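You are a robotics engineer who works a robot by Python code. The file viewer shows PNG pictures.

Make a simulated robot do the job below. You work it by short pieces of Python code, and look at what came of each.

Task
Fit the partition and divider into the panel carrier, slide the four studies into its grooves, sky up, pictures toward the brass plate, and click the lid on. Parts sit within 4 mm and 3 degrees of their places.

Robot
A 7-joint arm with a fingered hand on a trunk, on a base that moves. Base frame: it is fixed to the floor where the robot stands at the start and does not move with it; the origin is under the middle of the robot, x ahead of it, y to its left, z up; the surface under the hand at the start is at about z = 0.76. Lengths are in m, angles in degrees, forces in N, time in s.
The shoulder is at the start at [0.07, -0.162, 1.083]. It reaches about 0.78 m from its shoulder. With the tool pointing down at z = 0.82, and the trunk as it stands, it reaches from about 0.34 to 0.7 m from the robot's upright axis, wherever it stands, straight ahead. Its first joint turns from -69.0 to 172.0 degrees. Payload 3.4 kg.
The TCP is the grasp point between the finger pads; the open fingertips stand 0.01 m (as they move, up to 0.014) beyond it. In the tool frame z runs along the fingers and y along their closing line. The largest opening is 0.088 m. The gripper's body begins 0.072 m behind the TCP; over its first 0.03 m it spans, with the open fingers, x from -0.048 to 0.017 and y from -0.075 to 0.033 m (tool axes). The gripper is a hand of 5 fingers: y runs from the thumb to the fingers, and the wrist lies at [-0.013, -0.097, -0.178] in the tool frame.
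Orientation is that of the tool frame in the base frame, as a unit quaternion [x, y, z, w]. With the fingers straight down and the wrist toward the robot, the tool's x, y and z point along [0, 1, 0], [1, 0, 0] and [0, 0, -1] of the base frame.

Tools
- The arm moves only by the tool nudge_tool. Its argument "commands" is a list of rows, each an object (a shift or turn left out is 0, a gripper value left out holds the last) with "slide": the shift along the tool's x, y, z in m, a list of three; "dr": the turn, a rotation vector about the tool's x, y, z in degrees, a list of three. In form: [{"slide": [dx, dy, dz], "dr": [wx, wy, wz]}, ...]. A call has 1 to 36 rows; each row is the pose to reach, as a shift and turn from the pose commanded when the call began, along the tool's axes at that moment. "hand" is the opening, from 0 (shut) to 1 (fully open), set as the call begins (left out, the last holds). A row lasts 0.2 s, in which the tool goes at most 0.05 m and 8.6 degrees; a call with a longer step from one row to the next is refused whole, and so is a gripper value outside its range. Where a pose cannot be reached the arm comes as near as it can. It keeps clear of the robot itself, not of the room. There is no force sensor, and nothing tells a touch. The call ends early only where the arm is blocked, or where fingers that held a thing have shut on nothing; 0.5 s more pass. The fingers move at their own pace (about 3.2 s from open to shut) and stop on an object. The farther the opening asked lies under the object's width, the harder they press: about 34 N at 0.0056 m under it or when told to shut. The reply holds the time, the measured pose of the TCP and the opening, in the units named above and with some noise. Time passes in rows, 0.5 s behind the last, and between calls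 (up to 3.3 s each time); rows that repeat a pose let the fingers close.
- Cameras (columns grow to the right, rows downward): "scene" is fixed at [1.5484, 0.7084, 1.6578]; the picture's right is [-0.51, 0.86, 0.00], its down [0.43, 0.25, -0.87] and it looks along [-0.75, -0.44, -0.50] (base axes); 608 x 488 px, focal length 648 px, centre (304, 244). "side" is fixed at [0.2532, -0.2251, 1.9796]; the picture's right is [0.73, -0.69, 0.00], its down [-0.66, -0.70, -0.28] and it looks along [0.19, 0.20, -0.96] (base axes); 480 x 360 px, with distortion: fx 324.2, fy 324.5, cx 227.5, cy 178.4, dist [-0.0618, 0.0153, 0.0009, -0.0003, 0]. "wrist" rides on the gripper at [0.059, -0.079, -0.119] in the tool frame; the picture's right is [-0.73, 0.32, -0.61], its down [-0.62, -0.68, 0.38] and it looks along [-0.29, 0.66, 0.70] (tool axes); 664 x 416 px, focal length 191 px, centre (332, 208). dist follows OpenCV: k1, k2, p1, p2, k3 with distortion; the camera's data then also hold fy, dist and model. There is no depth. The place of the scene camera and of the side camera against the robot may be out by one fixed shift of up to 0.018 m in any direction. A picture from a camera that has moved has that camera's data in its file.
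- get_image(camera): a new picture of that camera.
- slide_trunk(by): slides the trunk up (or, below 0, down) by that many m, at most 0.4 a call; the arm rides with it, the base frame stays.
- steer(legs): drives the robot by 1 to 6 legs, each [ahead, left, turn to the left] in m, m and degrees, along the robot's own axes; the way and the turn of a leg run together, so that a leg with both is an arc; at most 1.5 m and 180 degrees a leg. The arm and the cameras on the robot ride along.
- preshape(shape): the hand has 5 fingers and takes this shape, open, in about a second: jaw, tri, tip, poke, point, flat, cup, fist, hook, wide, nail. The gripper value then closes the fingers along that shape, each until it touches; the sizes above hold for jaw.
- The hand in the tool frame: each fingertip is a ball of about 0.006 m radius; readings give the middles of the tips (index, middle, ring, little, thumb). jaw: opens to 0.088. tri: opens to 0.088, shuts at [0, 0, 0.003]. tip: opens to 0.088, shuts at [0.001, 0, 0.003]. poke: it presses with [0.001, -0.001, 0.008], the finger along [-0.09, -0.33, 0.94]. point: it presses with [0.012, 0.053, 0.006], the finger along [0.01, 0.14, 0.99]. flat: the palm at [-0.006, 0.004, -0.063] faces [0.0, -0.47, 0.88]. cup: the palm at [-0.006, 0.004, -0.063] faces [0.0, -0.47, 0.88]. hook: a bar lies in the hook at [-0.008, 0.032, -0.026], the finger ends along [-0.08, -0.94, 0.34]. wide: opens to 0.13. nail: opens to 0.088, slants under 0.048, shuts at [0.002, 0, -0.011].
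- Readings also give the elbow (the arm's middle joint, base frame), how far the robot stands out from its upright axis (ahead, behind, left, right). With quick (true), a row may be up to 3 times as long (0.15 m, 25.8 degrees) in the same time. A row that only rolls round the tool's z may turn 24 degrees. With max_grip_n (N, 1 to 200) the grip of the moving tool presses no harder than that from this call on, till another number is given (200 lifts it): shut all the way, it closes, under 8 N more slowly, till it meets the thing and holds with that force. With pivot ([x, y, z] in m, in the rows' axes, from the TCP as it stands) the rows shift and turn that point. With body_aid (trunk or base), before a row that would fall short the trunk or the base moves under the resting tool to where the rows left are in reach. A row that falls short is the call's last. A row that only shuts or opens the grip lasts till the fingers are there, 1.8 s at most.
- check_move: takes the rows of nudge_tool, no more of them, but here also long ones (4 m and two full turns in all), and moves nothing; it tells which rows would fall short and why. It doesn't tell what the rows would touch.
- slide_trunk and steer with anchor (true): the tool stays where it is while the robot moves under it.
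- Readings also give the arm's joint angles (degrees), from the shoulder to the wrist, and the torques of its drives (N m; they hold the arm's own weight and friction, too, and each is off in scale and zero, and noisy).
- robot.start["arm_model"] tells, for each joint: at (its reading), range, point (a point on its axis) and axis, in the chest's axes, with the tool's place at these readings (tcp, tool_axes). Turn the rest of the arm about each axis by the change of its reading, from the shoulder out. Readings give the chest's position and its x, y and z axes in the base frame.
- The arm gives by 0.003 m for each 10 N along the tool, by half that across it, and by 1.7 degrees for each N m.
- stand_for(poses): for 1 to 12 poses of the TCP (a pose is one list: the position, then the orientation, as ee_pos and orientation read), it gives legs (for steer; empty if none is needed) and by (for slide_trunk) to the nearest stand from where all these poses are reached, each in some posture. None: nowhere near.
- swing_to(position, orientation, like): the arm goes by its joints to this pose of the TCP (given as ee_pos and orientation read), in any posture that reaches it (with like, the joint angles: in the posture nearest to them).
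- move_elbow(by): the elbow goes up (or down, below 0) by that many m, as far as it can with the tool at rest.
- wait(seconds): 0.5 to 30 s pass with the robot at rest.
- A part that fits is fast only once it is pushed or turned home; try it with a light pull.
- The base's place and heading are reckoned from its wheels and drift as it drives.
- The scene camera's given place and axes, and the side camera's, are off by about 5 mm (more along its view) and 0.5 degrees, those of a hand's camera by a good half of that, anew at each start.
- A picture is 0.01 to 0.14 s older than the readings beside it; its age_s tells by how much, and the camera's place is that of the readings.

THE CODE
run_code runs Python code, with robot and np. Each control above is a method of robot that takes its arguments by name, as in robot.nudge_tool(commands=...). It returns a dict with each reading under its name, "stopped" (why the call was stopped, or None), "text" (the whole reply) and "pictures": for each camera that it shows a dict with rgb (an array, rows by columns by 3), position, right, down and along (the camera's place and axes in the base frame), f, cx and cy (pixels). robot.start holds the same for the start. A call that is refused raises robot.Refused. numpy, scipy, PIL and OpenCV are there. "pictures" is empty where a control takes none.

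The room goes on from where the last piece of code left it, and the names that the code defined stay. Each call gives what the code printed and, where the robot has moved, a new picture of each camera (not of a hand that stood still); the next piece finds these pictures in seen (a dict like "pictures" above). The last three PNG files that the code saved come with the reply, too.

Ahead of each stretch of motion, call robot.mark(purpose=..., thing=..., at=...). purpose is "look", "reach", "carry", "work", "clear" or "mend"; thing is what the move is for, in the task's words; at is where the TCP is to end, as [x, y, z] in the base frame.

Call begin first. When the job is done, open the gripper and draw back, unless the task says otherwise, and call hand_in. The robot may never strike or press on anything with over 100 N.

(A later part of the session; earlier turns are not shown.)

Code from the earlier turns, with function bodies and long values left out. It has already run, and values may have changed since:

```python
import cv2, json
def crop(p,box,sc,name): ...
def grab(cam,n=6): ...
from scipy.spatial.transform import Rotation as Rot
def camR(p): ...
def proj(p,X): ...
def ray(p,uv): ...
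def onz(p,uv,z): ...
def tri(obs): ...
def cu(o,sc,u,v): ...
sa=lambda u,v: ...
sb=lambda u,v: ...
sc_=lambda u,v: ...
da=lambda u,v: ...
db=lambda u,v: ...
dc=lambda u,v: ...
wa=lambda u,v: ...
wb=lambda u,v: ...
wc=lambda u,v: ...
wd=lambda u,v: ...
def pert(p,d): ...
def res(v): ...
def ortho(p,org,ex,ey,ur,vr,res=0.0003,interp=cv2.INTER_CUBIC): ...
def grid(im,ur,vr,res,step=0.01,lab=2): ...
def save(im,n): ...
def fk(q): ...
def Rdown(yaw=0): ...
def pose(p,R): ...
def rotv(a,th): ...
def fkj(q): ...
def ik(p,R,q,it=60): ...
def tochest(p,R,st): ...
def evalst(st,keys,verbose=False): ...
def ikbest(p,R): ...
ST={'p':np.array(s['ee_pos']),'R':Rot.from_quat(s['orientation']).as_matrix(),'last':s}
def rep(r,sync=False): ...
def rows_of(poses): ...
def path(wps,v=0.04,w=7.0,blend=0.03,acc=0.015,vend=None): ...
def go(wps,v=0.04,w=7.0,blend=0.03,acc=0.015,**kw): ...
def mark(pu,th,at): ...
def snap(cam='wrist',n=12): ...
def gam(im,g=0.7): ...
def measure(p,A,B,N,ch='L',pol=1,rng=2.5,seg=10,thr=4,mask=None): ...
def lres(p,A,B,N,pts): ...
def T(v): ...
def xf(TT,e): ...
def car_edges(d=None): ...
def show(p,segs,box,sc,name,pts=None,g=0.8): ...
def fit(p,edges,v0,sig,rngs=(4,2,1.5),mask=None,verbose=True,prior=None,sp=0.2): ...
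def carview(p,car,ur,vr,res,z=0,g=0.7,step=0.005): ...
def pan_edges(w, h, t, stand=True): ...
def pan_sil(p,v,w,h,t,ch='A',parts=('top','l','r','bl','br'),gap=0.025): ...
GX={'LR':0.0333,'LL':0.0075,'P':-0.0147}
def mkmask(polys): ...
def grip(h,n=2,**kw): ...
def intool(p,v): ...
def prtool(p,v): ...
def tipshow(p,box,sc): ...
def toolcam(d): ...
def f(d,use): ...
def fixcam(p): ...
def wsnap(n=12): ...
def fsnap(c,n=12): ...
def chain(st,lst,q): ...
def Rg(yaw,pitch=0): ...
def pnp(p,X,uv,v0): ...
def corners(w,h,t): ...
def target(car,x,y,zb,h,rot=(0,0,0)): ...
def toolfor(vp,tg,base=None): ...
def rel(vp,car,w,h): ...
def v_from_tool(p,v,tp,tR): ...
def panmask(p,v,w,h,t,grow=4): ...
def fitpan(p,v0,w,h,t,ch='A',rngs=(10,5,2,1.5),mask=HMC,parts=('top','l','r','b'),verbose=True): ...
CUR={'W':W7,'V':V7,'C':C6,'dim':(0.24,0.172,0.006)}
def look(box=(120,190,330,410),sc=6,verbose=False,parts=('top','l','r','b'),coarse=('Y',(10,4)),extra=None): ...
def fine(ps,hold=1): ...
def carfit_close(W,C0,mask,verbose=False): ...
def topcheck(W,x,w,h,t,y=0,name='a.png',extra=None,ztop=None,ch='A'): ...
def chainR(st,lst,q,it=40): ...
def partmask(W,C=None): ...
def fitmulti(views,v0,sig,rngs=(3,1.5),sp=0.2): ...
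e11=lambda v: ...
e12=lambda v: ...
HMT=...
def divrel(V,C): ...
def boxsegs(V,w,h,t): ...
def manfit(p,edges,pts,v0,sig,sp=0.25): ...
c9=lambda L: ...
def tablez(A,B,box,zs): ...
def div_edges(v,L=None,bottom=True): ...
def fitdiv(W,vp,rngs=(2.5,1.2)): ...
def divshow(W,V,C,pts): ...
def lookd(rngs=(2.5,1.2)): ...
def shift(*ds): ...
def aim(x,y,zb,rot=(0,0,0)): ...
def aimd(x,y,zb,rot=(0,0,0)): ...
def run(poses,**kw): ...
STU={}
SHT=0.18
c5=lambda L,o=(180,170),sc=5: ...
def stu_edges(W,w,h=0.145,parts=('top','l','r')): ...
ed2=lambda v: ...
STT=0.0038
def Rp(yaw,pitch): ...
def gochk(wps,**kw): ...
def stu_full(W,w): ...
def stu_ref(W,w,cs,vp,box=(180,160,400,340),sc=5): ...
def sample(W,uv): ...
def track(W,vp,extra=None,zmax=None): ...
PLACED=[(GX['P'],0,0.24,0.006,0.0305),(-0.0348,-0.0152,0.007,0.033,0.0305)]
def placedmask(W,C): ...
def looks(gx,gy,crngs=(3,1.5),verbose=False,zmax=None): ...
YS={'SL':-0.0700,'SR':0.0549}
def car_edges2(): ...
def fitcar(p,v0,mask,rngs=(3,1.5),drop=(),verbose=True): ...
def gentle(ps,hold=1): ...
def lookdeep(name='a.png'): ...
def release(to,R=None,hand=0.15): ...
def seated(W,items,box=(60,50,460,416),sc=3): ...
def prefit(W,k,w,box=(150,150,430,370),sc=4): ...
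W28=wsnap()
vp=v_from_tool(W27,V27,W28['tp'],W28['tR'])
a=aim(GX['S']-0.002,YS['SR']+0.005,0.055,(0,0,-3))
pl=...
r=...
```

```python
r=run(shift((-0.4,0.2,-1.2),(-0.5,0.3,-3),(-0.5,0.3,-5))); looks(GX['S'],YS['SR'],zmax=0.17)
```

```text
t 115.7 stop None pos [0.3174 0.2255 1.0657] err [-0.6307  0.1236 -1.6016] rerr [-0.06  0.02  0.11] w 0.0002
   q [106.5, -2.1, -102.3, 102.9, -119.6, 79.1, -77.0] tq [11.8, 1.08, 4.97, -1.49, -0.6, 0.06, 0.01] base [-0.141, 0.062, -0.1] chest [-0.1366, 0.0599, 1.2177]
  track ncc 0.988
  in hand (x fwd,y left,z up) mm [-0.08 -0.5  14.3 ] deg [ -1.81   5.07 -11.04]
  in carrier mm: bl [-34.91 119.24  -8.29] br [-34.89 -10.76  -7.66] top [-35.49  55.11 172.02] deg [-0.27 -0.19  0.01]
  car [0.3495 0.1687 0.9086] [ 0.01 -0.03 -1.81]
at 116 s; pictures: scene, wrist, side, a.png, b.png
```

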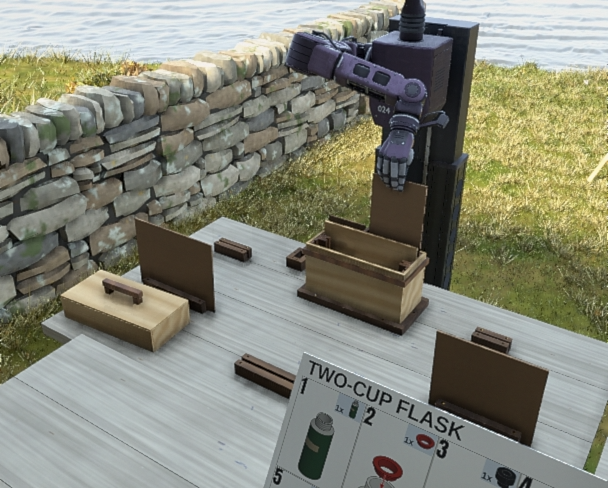

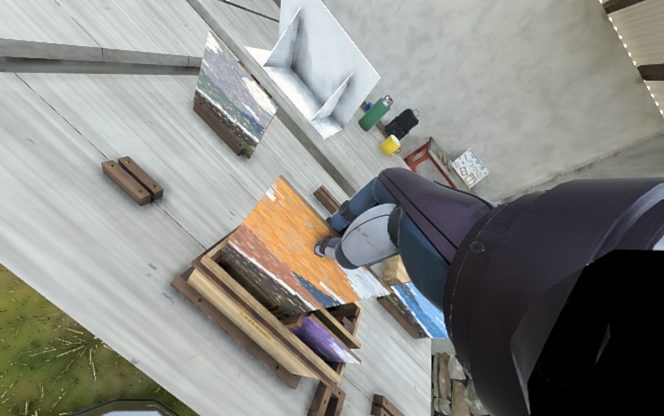

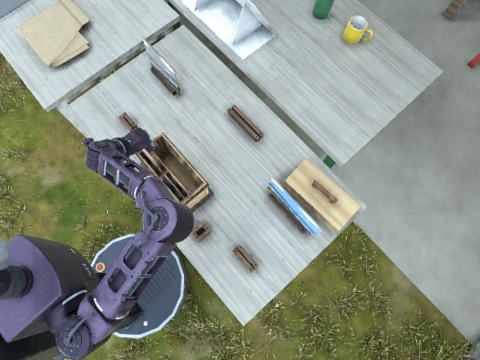

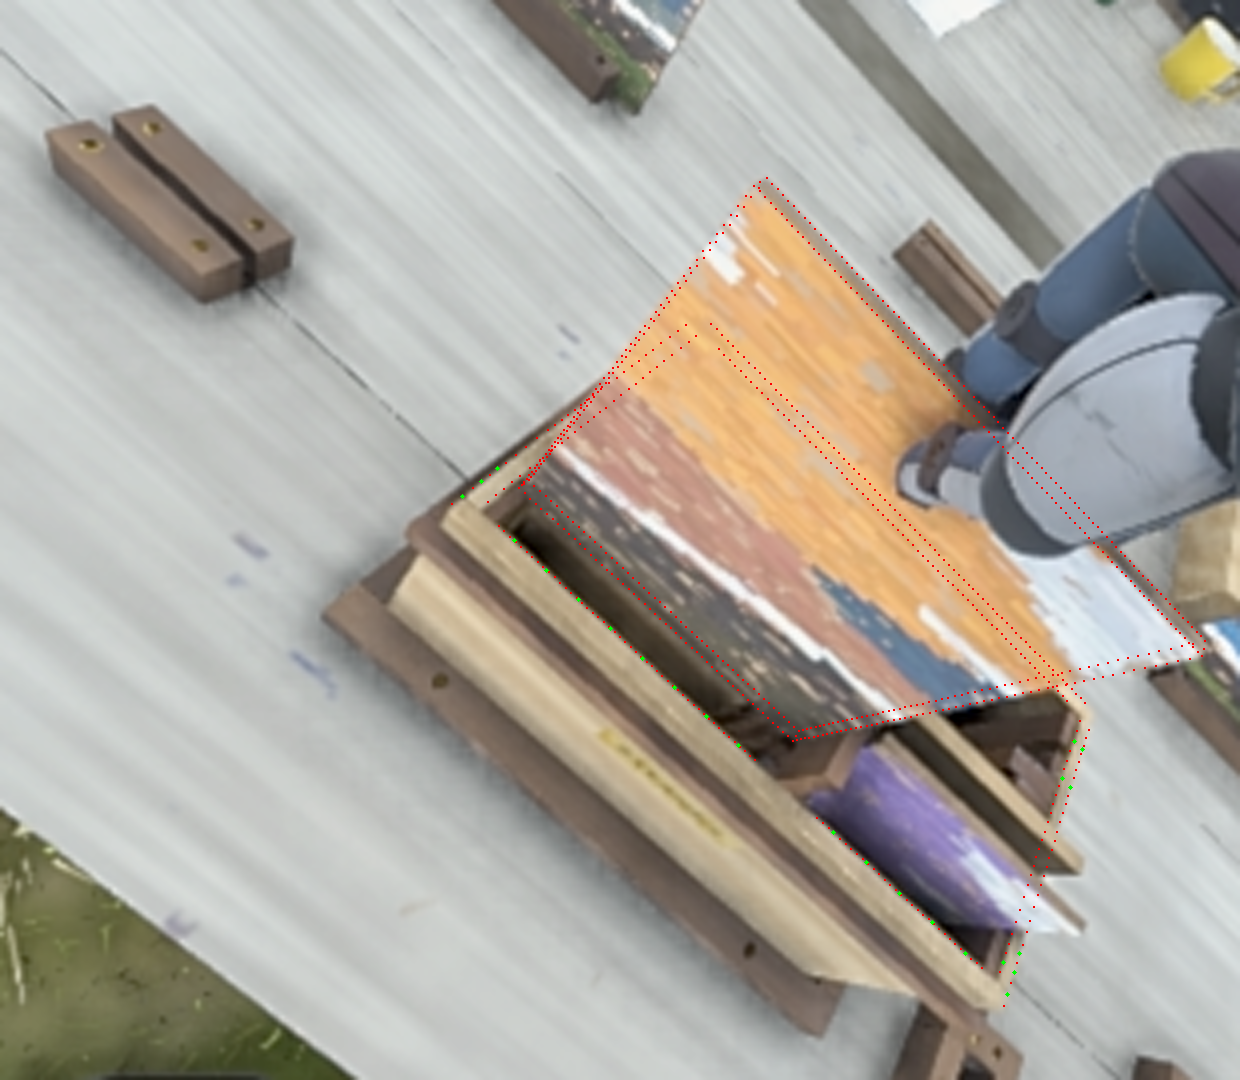

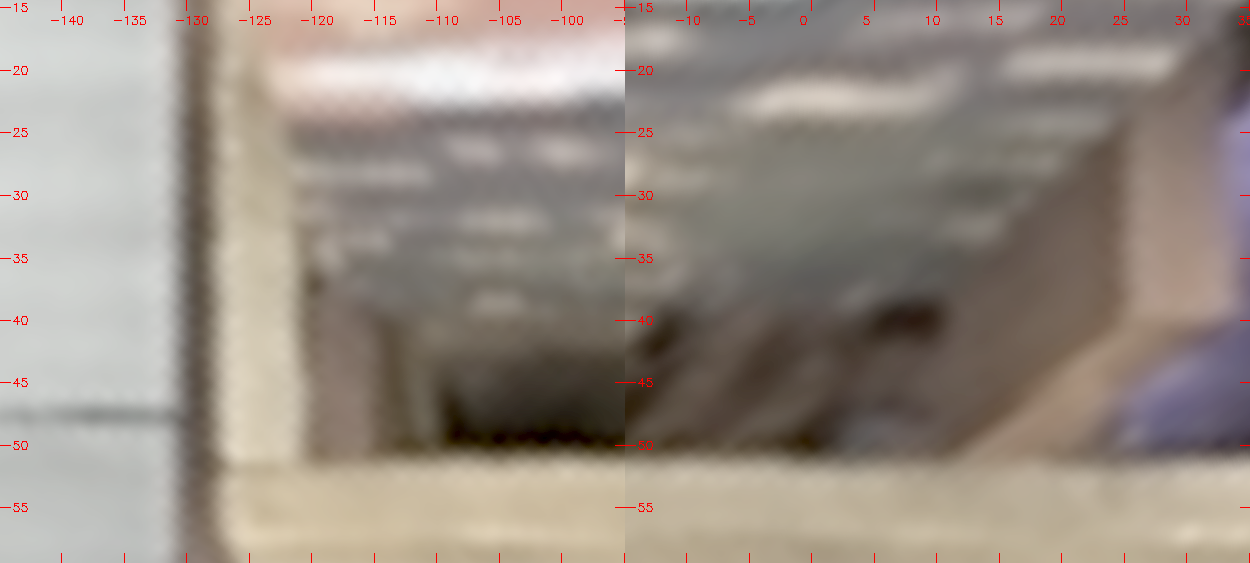

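```python
mark('carry','orange study',[0.318,0.226,0.939])
r=gochk([aim(-0.0346,YS['SR'],-0.024,(-0.1,0,0))],v=0.01,acc=0.004)
r=rep(robot.slide_trunk(by=-0.105),sync=True); assert not r['stopped']
dz=0.939-ST['p'][2]; print(dz); assert -0.009<dz<0.001
r=run(shift((0,0,dz*550),(0,0,dz*1000))); W29=wsnap(); print(r['fingertips'])
vp=v_from_tool(CUR['W'],CUR['V'],W29['tp'],W29['tR']); rel(vp,CUR['C'],0.13,0.18)
show(W29,boxsegs(vp,0.13,0.04,STT),(160,120,440,400),4,'b.png')
mark('clear','orange study',[0.35,0.22,0.99])
r=release([0.35,0.22,0.99],Rp(3,-5))
PLACED.append((GX['S'],YS['SR'],0.13,STT,0.0384))
W30=wsnap(); seated(W30,PLACED,(100,150,400,416),4)
```

```text
t 116.8 stop None pos [0.3177 0.2287 1.0507] err [-1.2819  3.1724 -0.5828] rerr [-0.23 -0.2   0.12] w 0.0002
   q [104.8, -2.7, -103.9, 102.5, -121.7, 78.4, -75.9] tq [11.51, 0.83, 4.91, -1.42, -0.57, 0.12, 0.03] base [-0.141, 0.062, -0.1] chest [-0.1366, 0.0599, 1.2177]
t 118.7 stop None pos [0.3175 0.2264 0.9462] err [  -1.4819    0.8724 -105.0828] rerr [-0.23 -0.2   0.12] w 0.0002
   q [105.0, -2.6, -104.1, 102.6, -121.6, 78.2, -75.8] tq [11.47, 0.94, 4.66, -1.37, -0.63, 0.08, 0.06] base [-0.141, 0.062, -0.1] chest [-0.1374, 0.0607, 1.1123]
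-0.007200000000000095
t 119.3 stop None pos [0.3176 0.2265 0.9398] err [0.1 0.1 0.8] rerr [0.16 0.01 0.01] w 0.0002
   q [104.4, -2.9, -104.7, 102.5, -122.5, 78.0, -75.2] tq [10.3, 0.62, 3.96, -1.06, -0.22, -0.02, 0.06] base [-0.141, 0.062, -0.1] chest [-0.1375, 0.0605, 1.1124]
[[0.0046, 0.0034, 0.0046], [-0.0101, 0.0004, 0.0029], [-0.0219, -0.0009, 0.0], [-0.0349, -0.0001, -0.0115], [0.0017, -0.008, 0.0021]]
  in carrier mm: bl [ -33.91  120.36 -134.42] br [ -34.01   -9.64 -134.02] top [-34.85  55.91  45.78] deg [-0.18 -0.28 -0.04]
t 122.1 stop None pos [0.3504 0.2199 0.9895] err [ 0.4 -0.1 -0.5] rerr [ 0.11  0.06 -0.07] w 0.0146
   q [108.7, -2.9, -101.0, 93.8, -114.4, 80.6, -81.4] tq [12.66, 2.23, 4.72, -1.85, -0.59, -0.05, -0.01] base [-0.141, 0.062, -0.1] chest [-0.1372, 0.0606, 1.1123]
  car [0.349  0.1681 0.9093] [ 0.02 -0.07 -1.84]
at 122 s; pictures: scene, wrist, side, b.png, a.png
```

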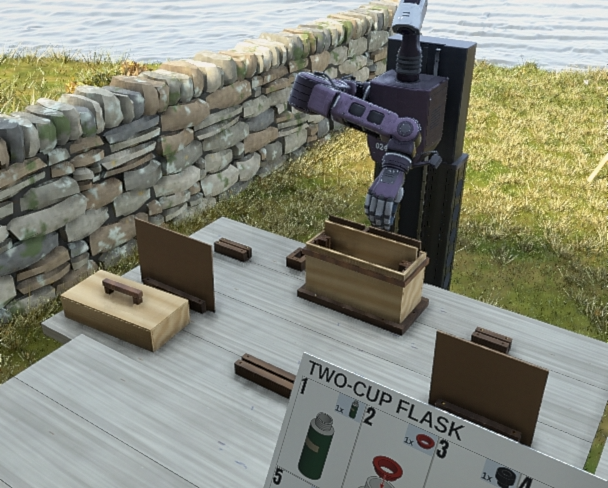

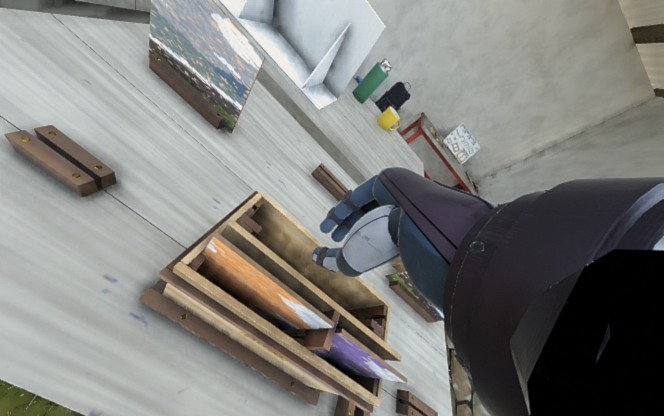

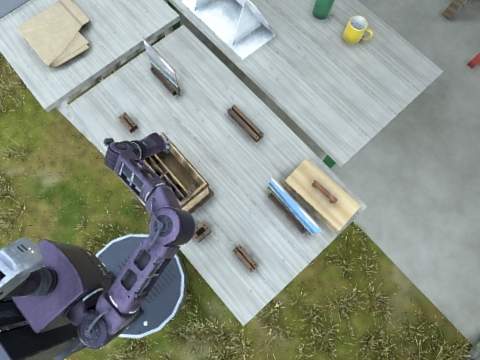

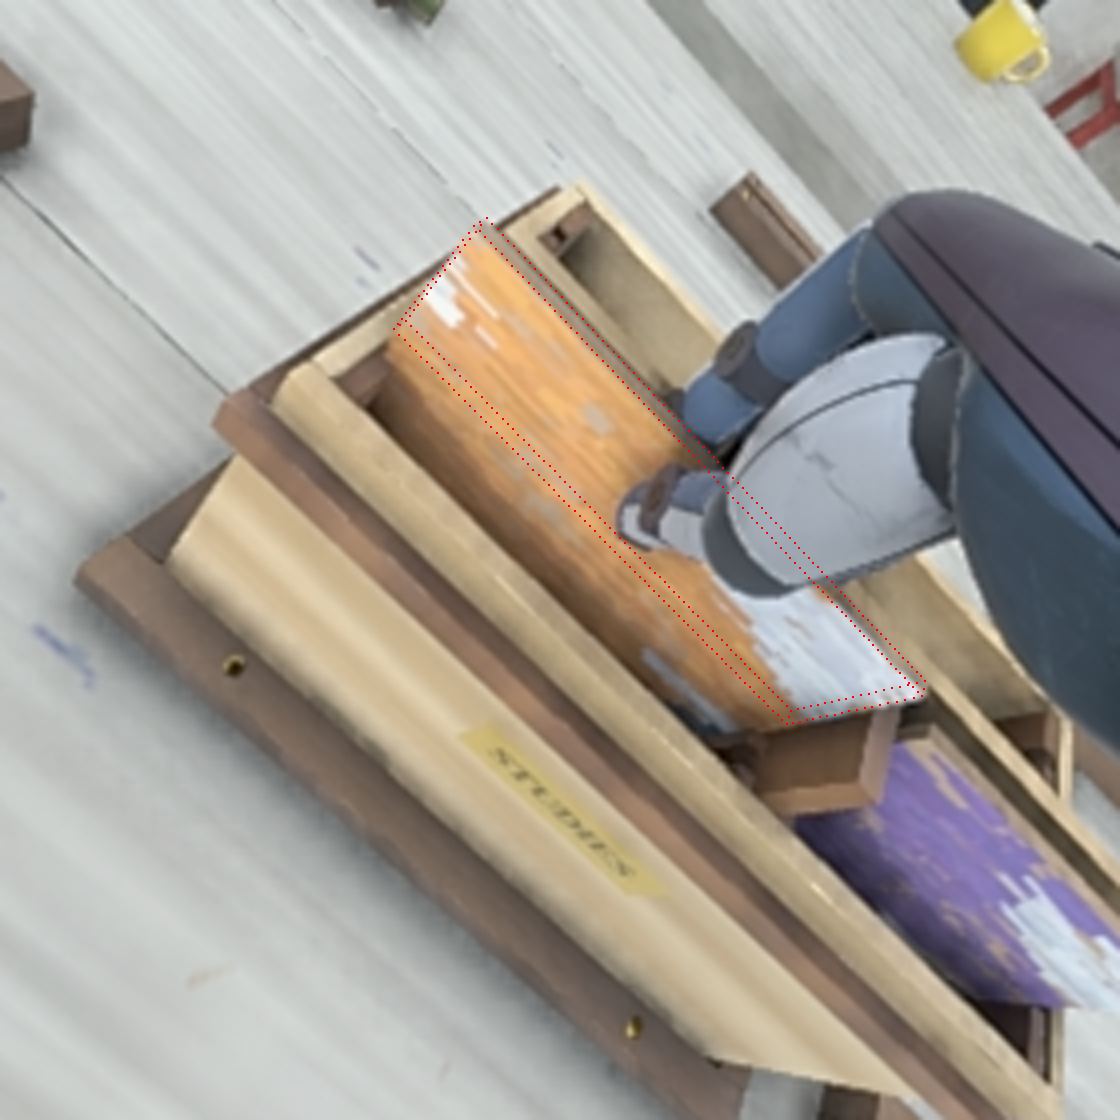

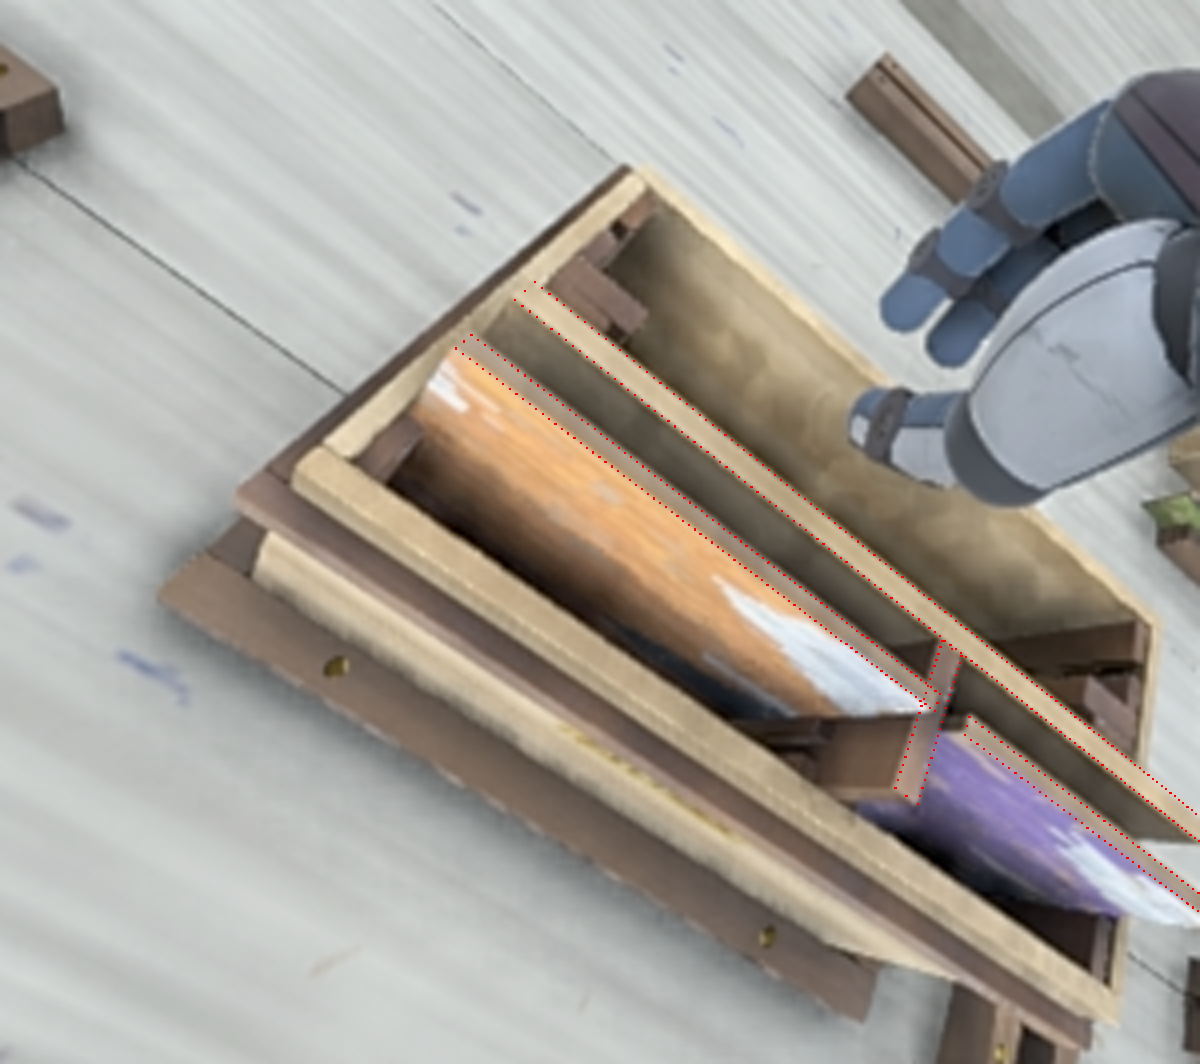

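```python
mark('reach','grey study',[0.606,0.543,0.93])
r=rep(robot.steer(legs=[[0.13,0.38,0]]),sync=True); assert not r['stopped']
r=gochk([([0.606,0.543,0.975],Rp(0,-5))],hand=0.35,v=0.03)
W31=wsnap(); STU['LL'][5]=np.radians(-3); v,b=prefit(W31,'LL',0.2)
```

```text
t 124.9 stop None pos [0.48   0.5969 0.9888] err [130.  376.9  -1.2] rerr [ 0.2  -0.02 -0.07] w 0.0146
   q [108.7, -2.9, -101.0, 93.8, -114.5, 80.6, -81.3] tq [11.86, 1.17, 4.88, -1.47, -0.53, 0.06, 0.03] base [-0.011, 0.4352, 0.1] chest [-0.008, 0.4376, 1.113]
t 126.6 stop None pos [0.607  0.543  0.9758] err [1.  0.  0.8] rerr [-0.    0.3   0.08] w 0.0306
   q [105.7, -0.6, -109.1, 69.3, -110.0, 64.8, -101.1] tq [14.04, 0.46, 4.1, -1.47, -0.56, -0.2, 0.06] base [-0.011, 0.4352, 0.1] chest [-0.0077, 0.4371, 1.1133]
  top n15 -0.04/0.05; l n7 -0.01/0.09; r n7 -0.00/0.34; topf n14 0.07/0.40
  pos [0.6082 0.5399 0.9429] zyx [-1.99  1.64  0.02] extra [] sd [0.19 0.15 0.3  1.35 2.59 1.31]
foot [0.603  0.5401 0.763 ]
at 127 s; pictures: scene, wrist, side, a.png
```

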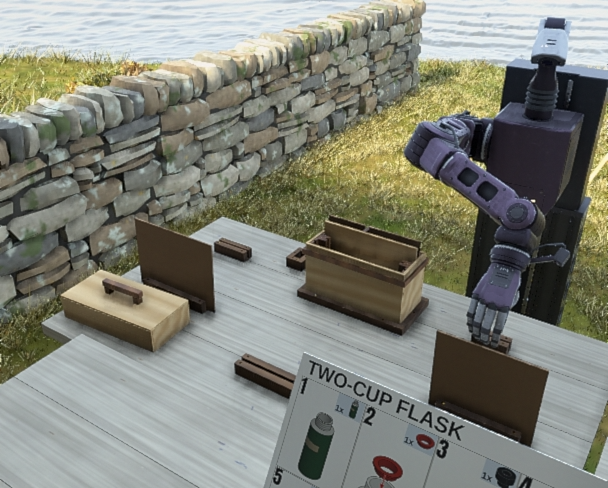

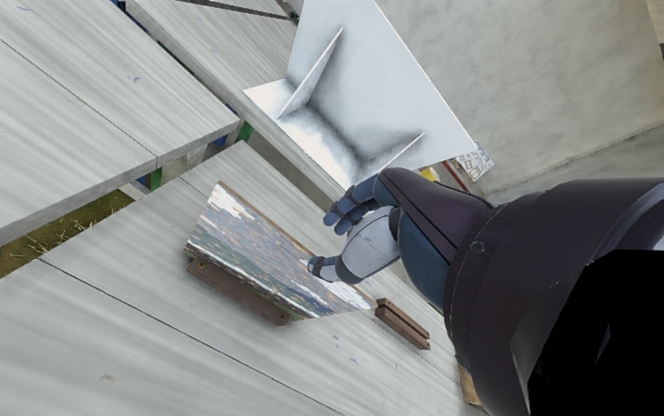

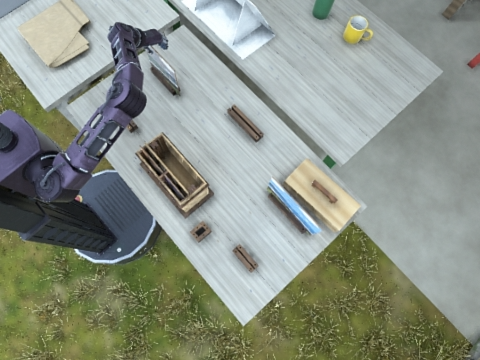

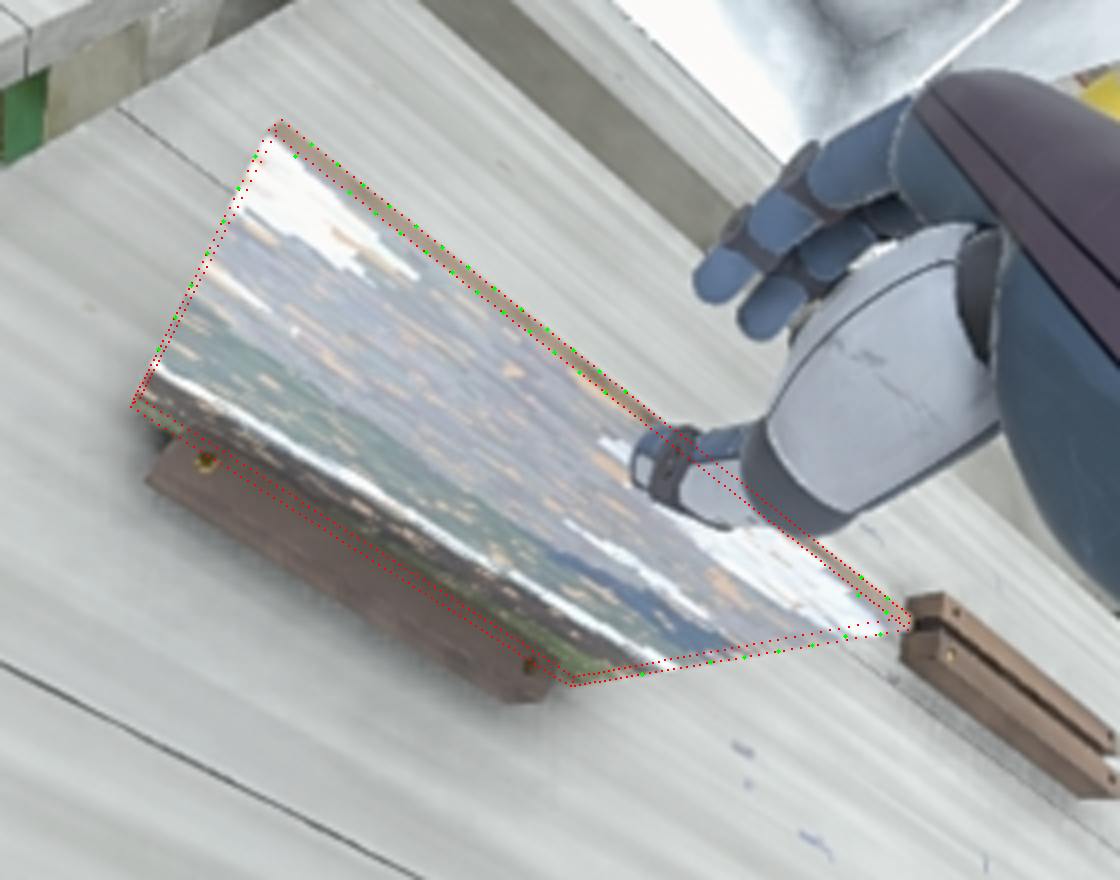

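```python
def pick(k,name,w,Wp,tcp,to,R,dest):
    mark('reach',name,tcp)
    r=gochk([(tcp,Rp(1,-5))],v=0.02,acc=0.01); assert not r['stopped']
    r=grip(0,1); W=wsnap(); CUR.update(dim=(w,SHT,STT),ref=(Wp,STU[k]))
    V=track(W,STU[k],zmax=0.13,extra=cv2.dilate(HMT,np.ones((9,9),np.uint8))); prtool(W,V); print(V[:3],Rot.from_rotvec(V[3:]).as_euler('ZYX',degrees=True))
    t_=intool(W,V)[0]; assert abs(t_[1])<0.008 and -0.017<t_[2]<-0.008
    mark('carry',name,dest)
    r=gochk([(ST['p']+T(V)[1][:,2]*0.085,None),(to,R)],v=0.035,acc=0.006,blend=0.04)
    W2=wsnap(); print(r['fingertips']); vp=v_from_tool(W,V,W2['tp'],W2['tR'])
    show(W2,[],(170,100,440,370),4,'a.png'); return W2,vp
W32,vp=pick('LL','grey study',0.2,W31,[0.6045,0.542,0.929],[0.44,0.47,1.125],Rp(9,-5),[0.357,0.168,0.933])
```

```text
t 128.1 stop None pos [0.6045 0.5415 0.9294] err [ 0.  -0.5  0.4] rerr [0.03 0.22 0.22] w 0.0306
   q [101.5, -0.5, -111.9, 70.7, -114.8, 61.5, -97.3] tq [13.73, 0.13, 4.25, -1.96, -0.37, -0.15, -0.01] base [-0.011, 0.4352, 0.1] chest [-0.0078, 0.4372, 1.1133]
t 130.1 stop None pos [0.6042 0.5415 0.929 ] err [-0.3 -0.5  0. ] rerr [-0.07  0.46  0.54] w 0.0
   q [101.4, -0.4, -111.9, 70.9, -114.8, 61.3, -97.6] tq [15.16, 1.37, 4.61, -2.18, -0.55, -0.11, 0.15] base [-0.011, 0.4352, 0.1] chest [-0.0081, 0.438, 1.1135]
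   tips [[0.0049, 0.0024, 0.0037], [-0.0066, 0.0027, 0.0023], [-0.0217, 0.0028, 0.0012], [-0.0364, 0.002, -0.0091], [0.0013, -0.0068, 0.0023]]
  track ncc 0.989
  in hand (x fwd,y left,z up) mm [ 1.01 -1.15 13.79] deg [-0.37  4.99 -3.94]
[0.6036 0.5403 0.9433] [-2.4593  0.303  -0.272 ]
t 133.6 stop None pos [0.439  0.4695 1.1267] err [-1.  -0.5  1.7] rerr [0.17 0.06 0.02] w 0.0
   q [138.4, 21.7, -106.6, 113.3, -89.8, 68.5, -95.9] tq [9.28, 0.7, 4.25, -3.2, -0.65, -0.15, -0.01] base [-0.011, 0.4352, 0.1] chest [-0.0085, 0.4373, 1.1132]
[[0.005, 0.0046, 0.0046], [-0.0101, 0.0035, 0.0031], [-0.0224, 0.0014, -0.0008], [-0.0349, -0.0003, -0.0109], [0.0022, -0.0046, 0.0025]]
at 134 s; pictures: scene, wrist, side, a.png
```

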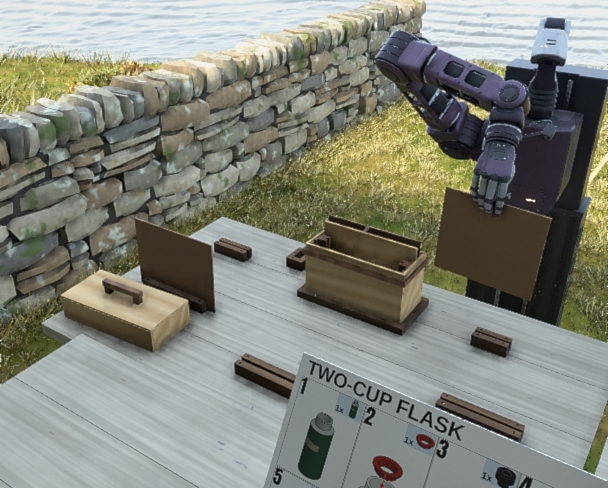

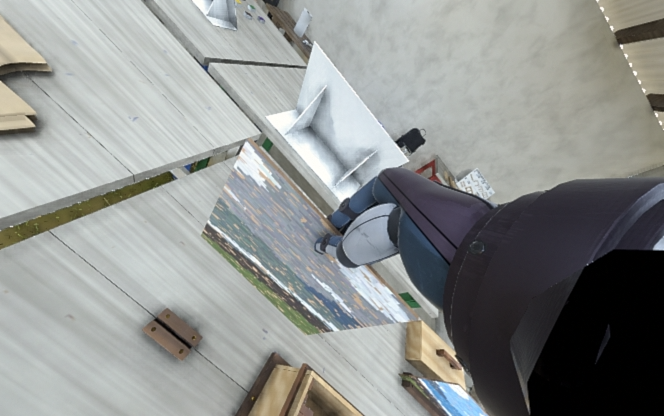

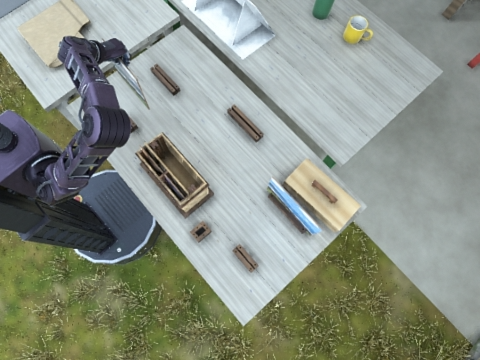

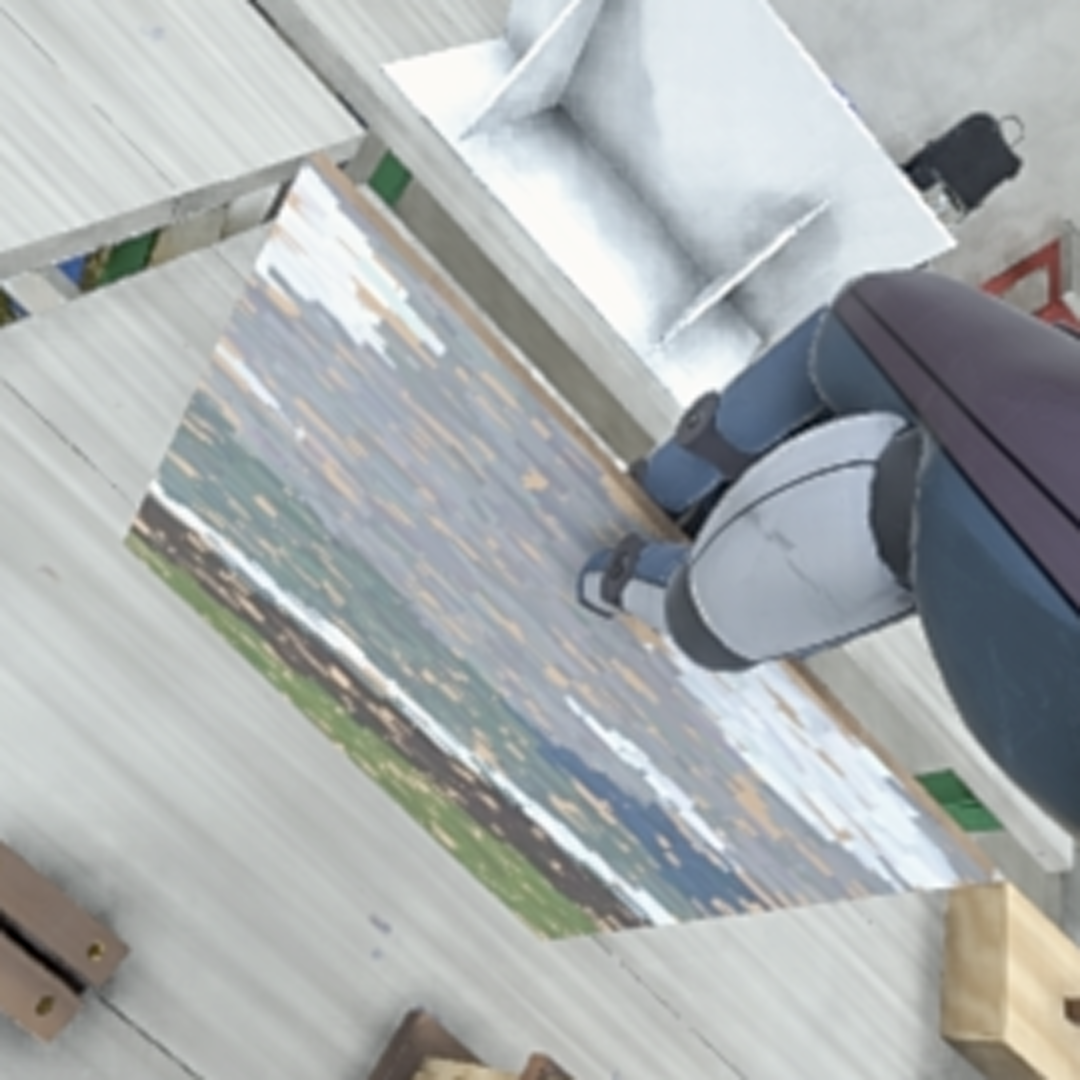

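```python
V32=stu_ref(W32,0.2,c5([(305,162),(123,543),(548,941),(995,881)],(170,100),4),vp,box=(170,100,440,370),sc=4)
lo=(np.array(corners(0.2,SHT,STT))@T(V32)[1].T+V32[:3]); print(lo); assert lo[:,2].min()>0.952
import shutil; shutil.copy('b.png','c.png')
r=rep(robot.steer(legs=[[-0.075,-0.30,0]]),sync=True)
looks(GX['LL'],0,crngs=(7,4,2,1.5))
```

```text
pnp rms 0.36
  top n15 -0.05/0.10; l n10 -0.05/0.13; r n13 -0.03/0.15; b n17 0.06/0.19; topf n19 0.06/0.17
  pos [0.44   0.4696 1.1413] zyx [-3.41  1.55 -2.23] extra [] sd [0.09 0.15 0.1  1.   0.56 1.1 ]
  in hand (x fwd,y left,z up) mm [ 2.57 -0.18 14.04] deg [ -2.81   6.75 -12.27]
[[0.4439 0.5695 1.1375]
 [0.4386 0.5628 0.9577]
 [0.427  0.3633 0.9655]
 [0.4322 0.37   1.1453]]
t 136.3 stop None pos [0.3641 0.1682 1.1258] err [ -75.9 -301.8    0.8] rerr [ 0.26 -0.02  0.02] w 0.0
   q [138.3, 21.8, -106.6, 113.3, -89.9, 68.5, -96.0] tq [9.88, -0.05, 4.03, -3.52, -0.56, -0.09, 0.01] base [-0.0809, 0.1374, 0.3] chest [-0.0828, 0.1349, 1.113]
  track ncc 0.994
  in hand (x fwd,y left,z up) mm [ 2.28 -0.28 13.98] deg [ -3.1    5.78 -12.6 ]
  in carrier mm: bl [16.79 93.67 47.25] br [  10.63 -106.07   55.54] top [ 15.65   1.2  231.23] deg [-2.37  0.58 -1.78]
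  car [0.35   0.1669 0.9091] [-0.    0.01 -1.89]
at 136 s; pictures: scene, wrist, side, c.png, a.png, b.png
```

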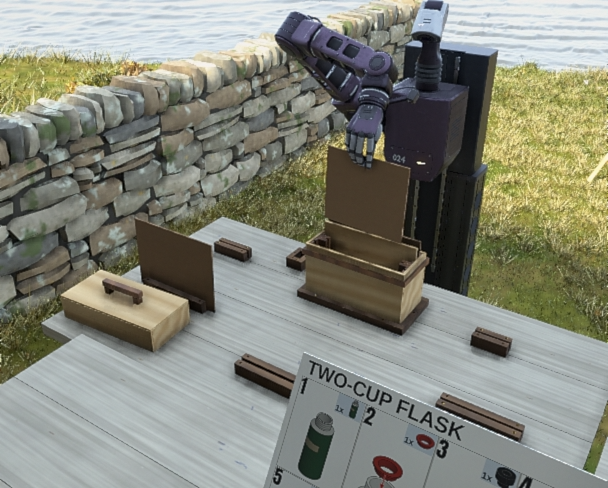

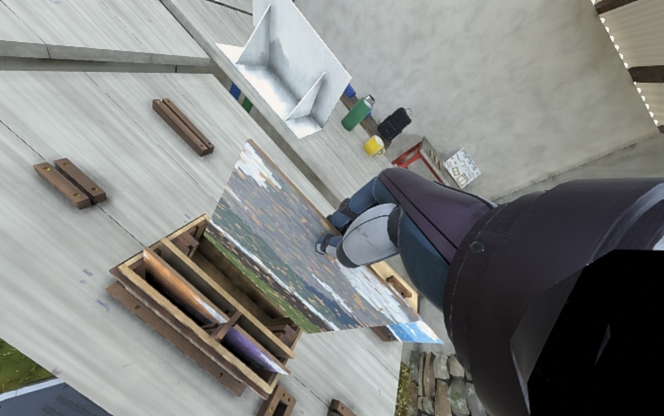

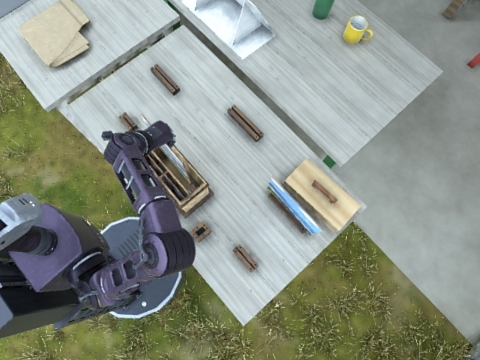

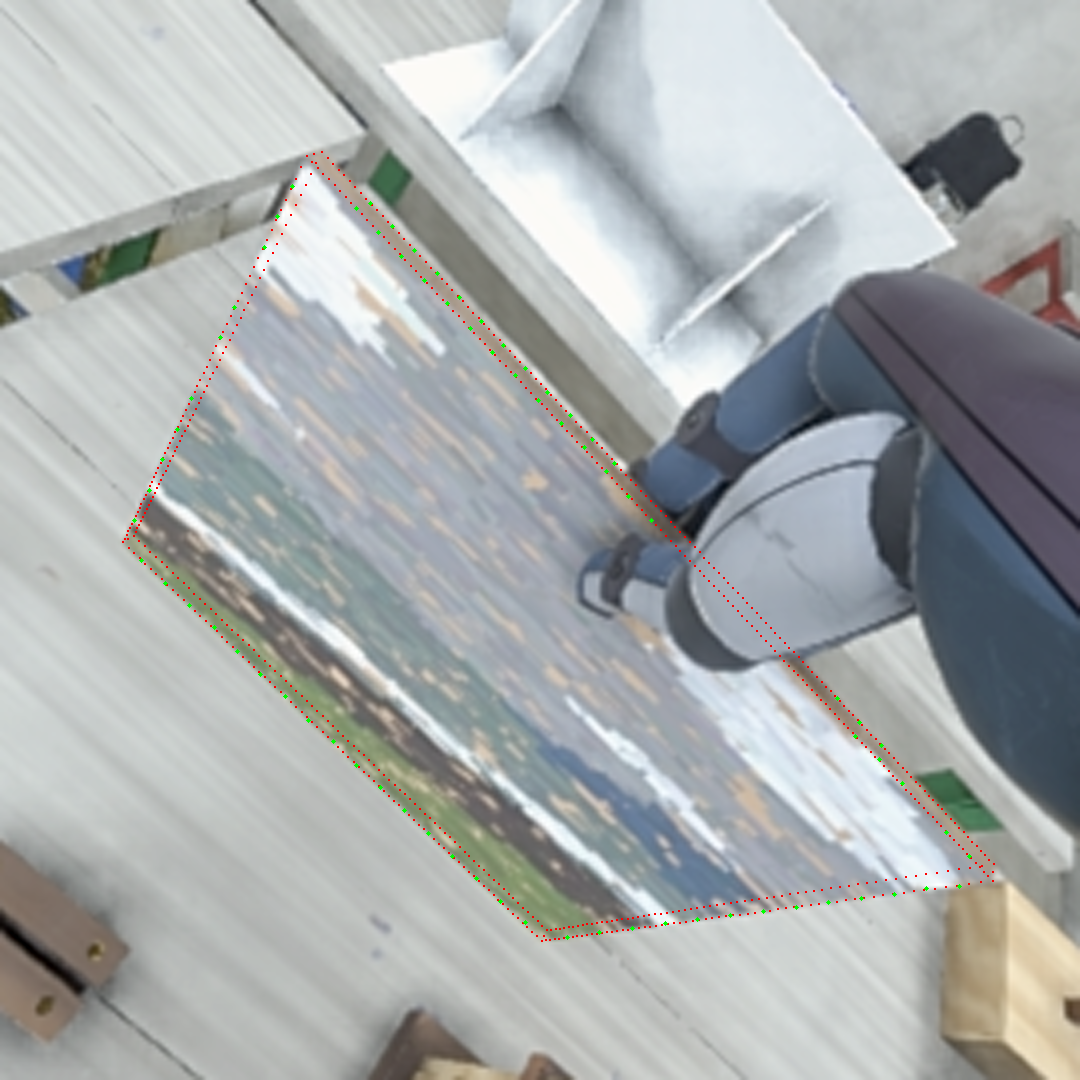

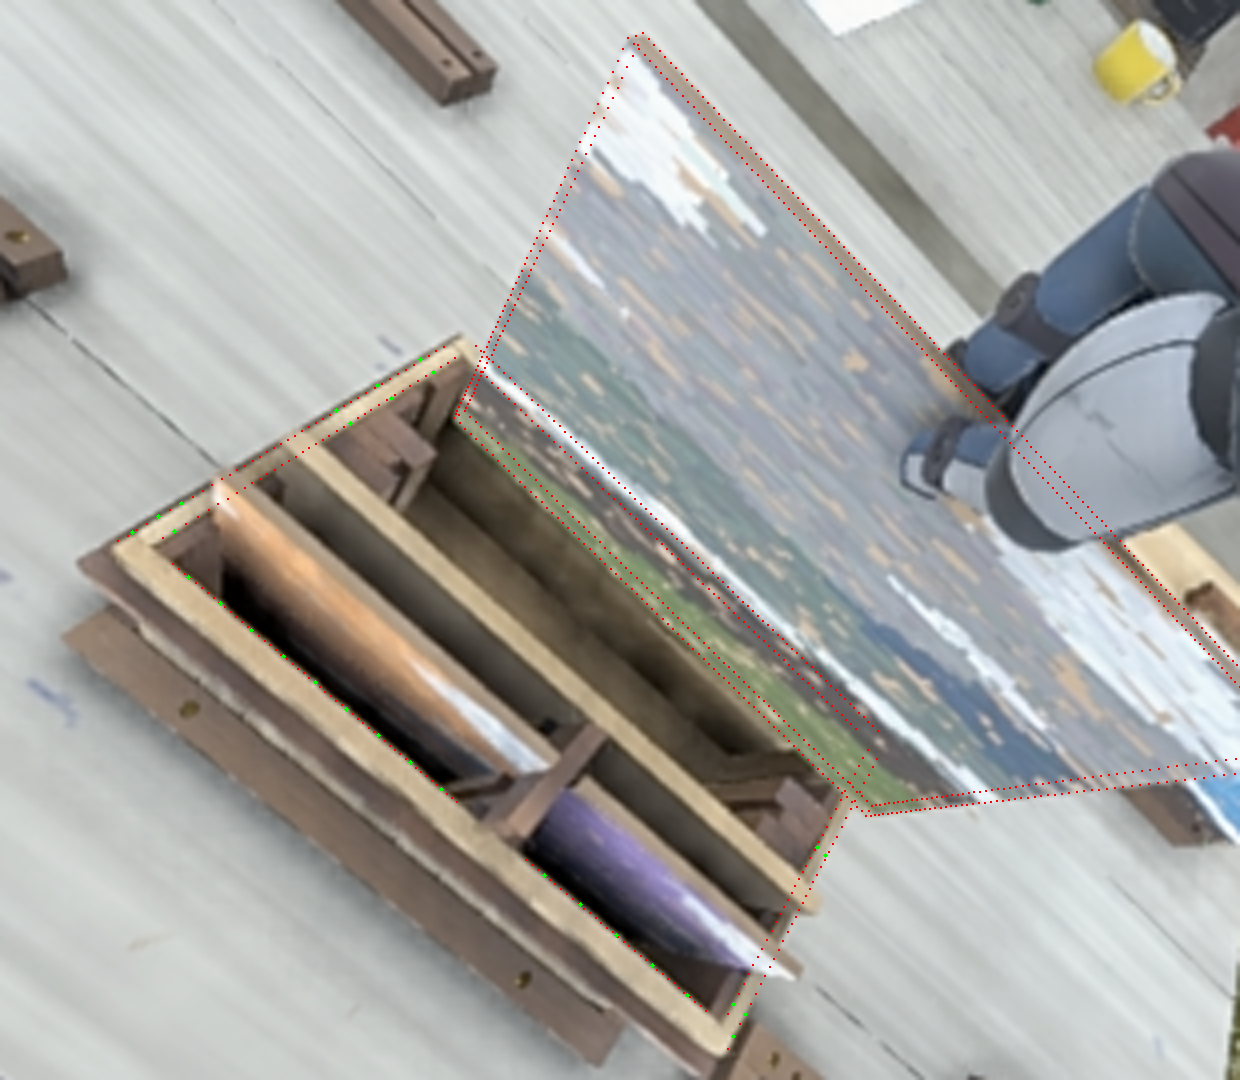

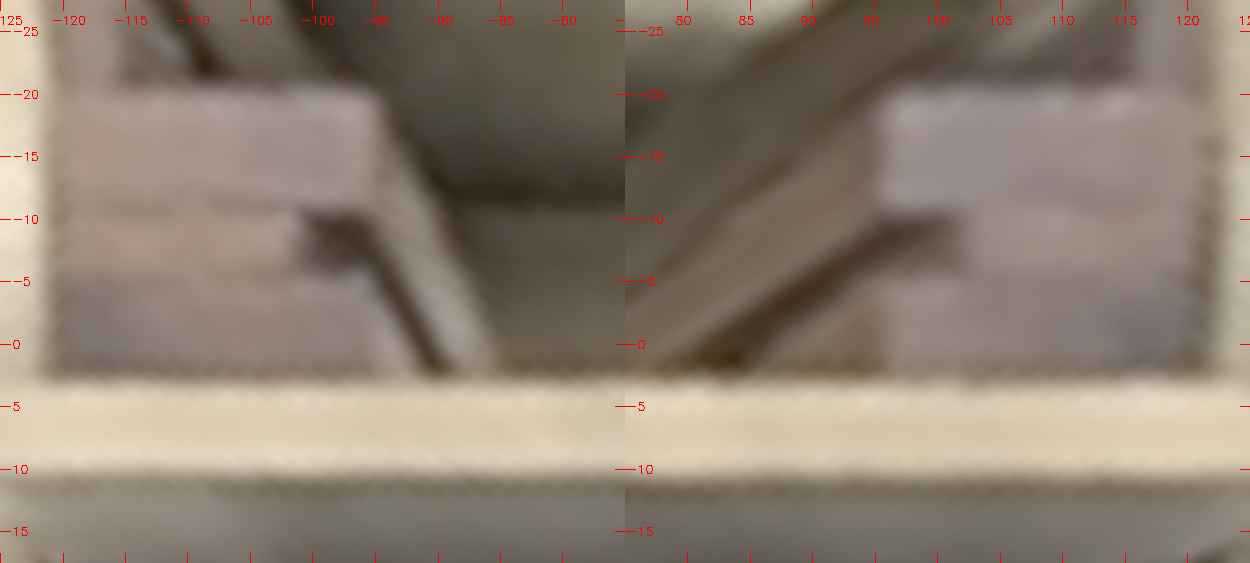

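```python
import inspect
GX['LL']=0.0078
ps=aim(GX['LL'],0,0.004); print(ps[0]-ST['p'])
mark('carry','grey study',aim(GX['LL'],0,-0.1416)[0])
pl=path([ps],v=0.015,w=2,acc=0.005); run(pl+[pl[-1]])
looks(GX['LL'],0)
```

```text
[-0.0078 -0.0004 -0.0472]
t 138.1 stop None pos [0.3561 0.1669 1.0791] err [-0.2248 -0.8985  0.5085] rerr [-0.42  0.15 -0.3 ] w 0.0
   q [134.2, 23.2, -109.0, 121.7, -99.7, 65.1, -86.5] tq [10.24, 0.34, 4.21, -3.15, -0.52, -0.03, -0.01] base [-0.0809, 0.1374, 0.3] chest [-0.0829, 0.1346, 1.113]
  track ncc 0.965
  in hand (x fwd,y left,z up) mm [ 1.78 -0.56 13.8 ] deg [ -3.06   5.4  -11.68]
  in carrier mm: bl [ 6.84 98.08  4.06] br [   9.14 -101.91    5.11] top [  7.01  -0.97 184.58] deg [-0.3  -0.31  0.66]
  car [0.3497 0.1669 0.9089] [ 0.    0.   -1.94]
at 138 s; pictures: scene, wrist, side, a.png, b.png
```

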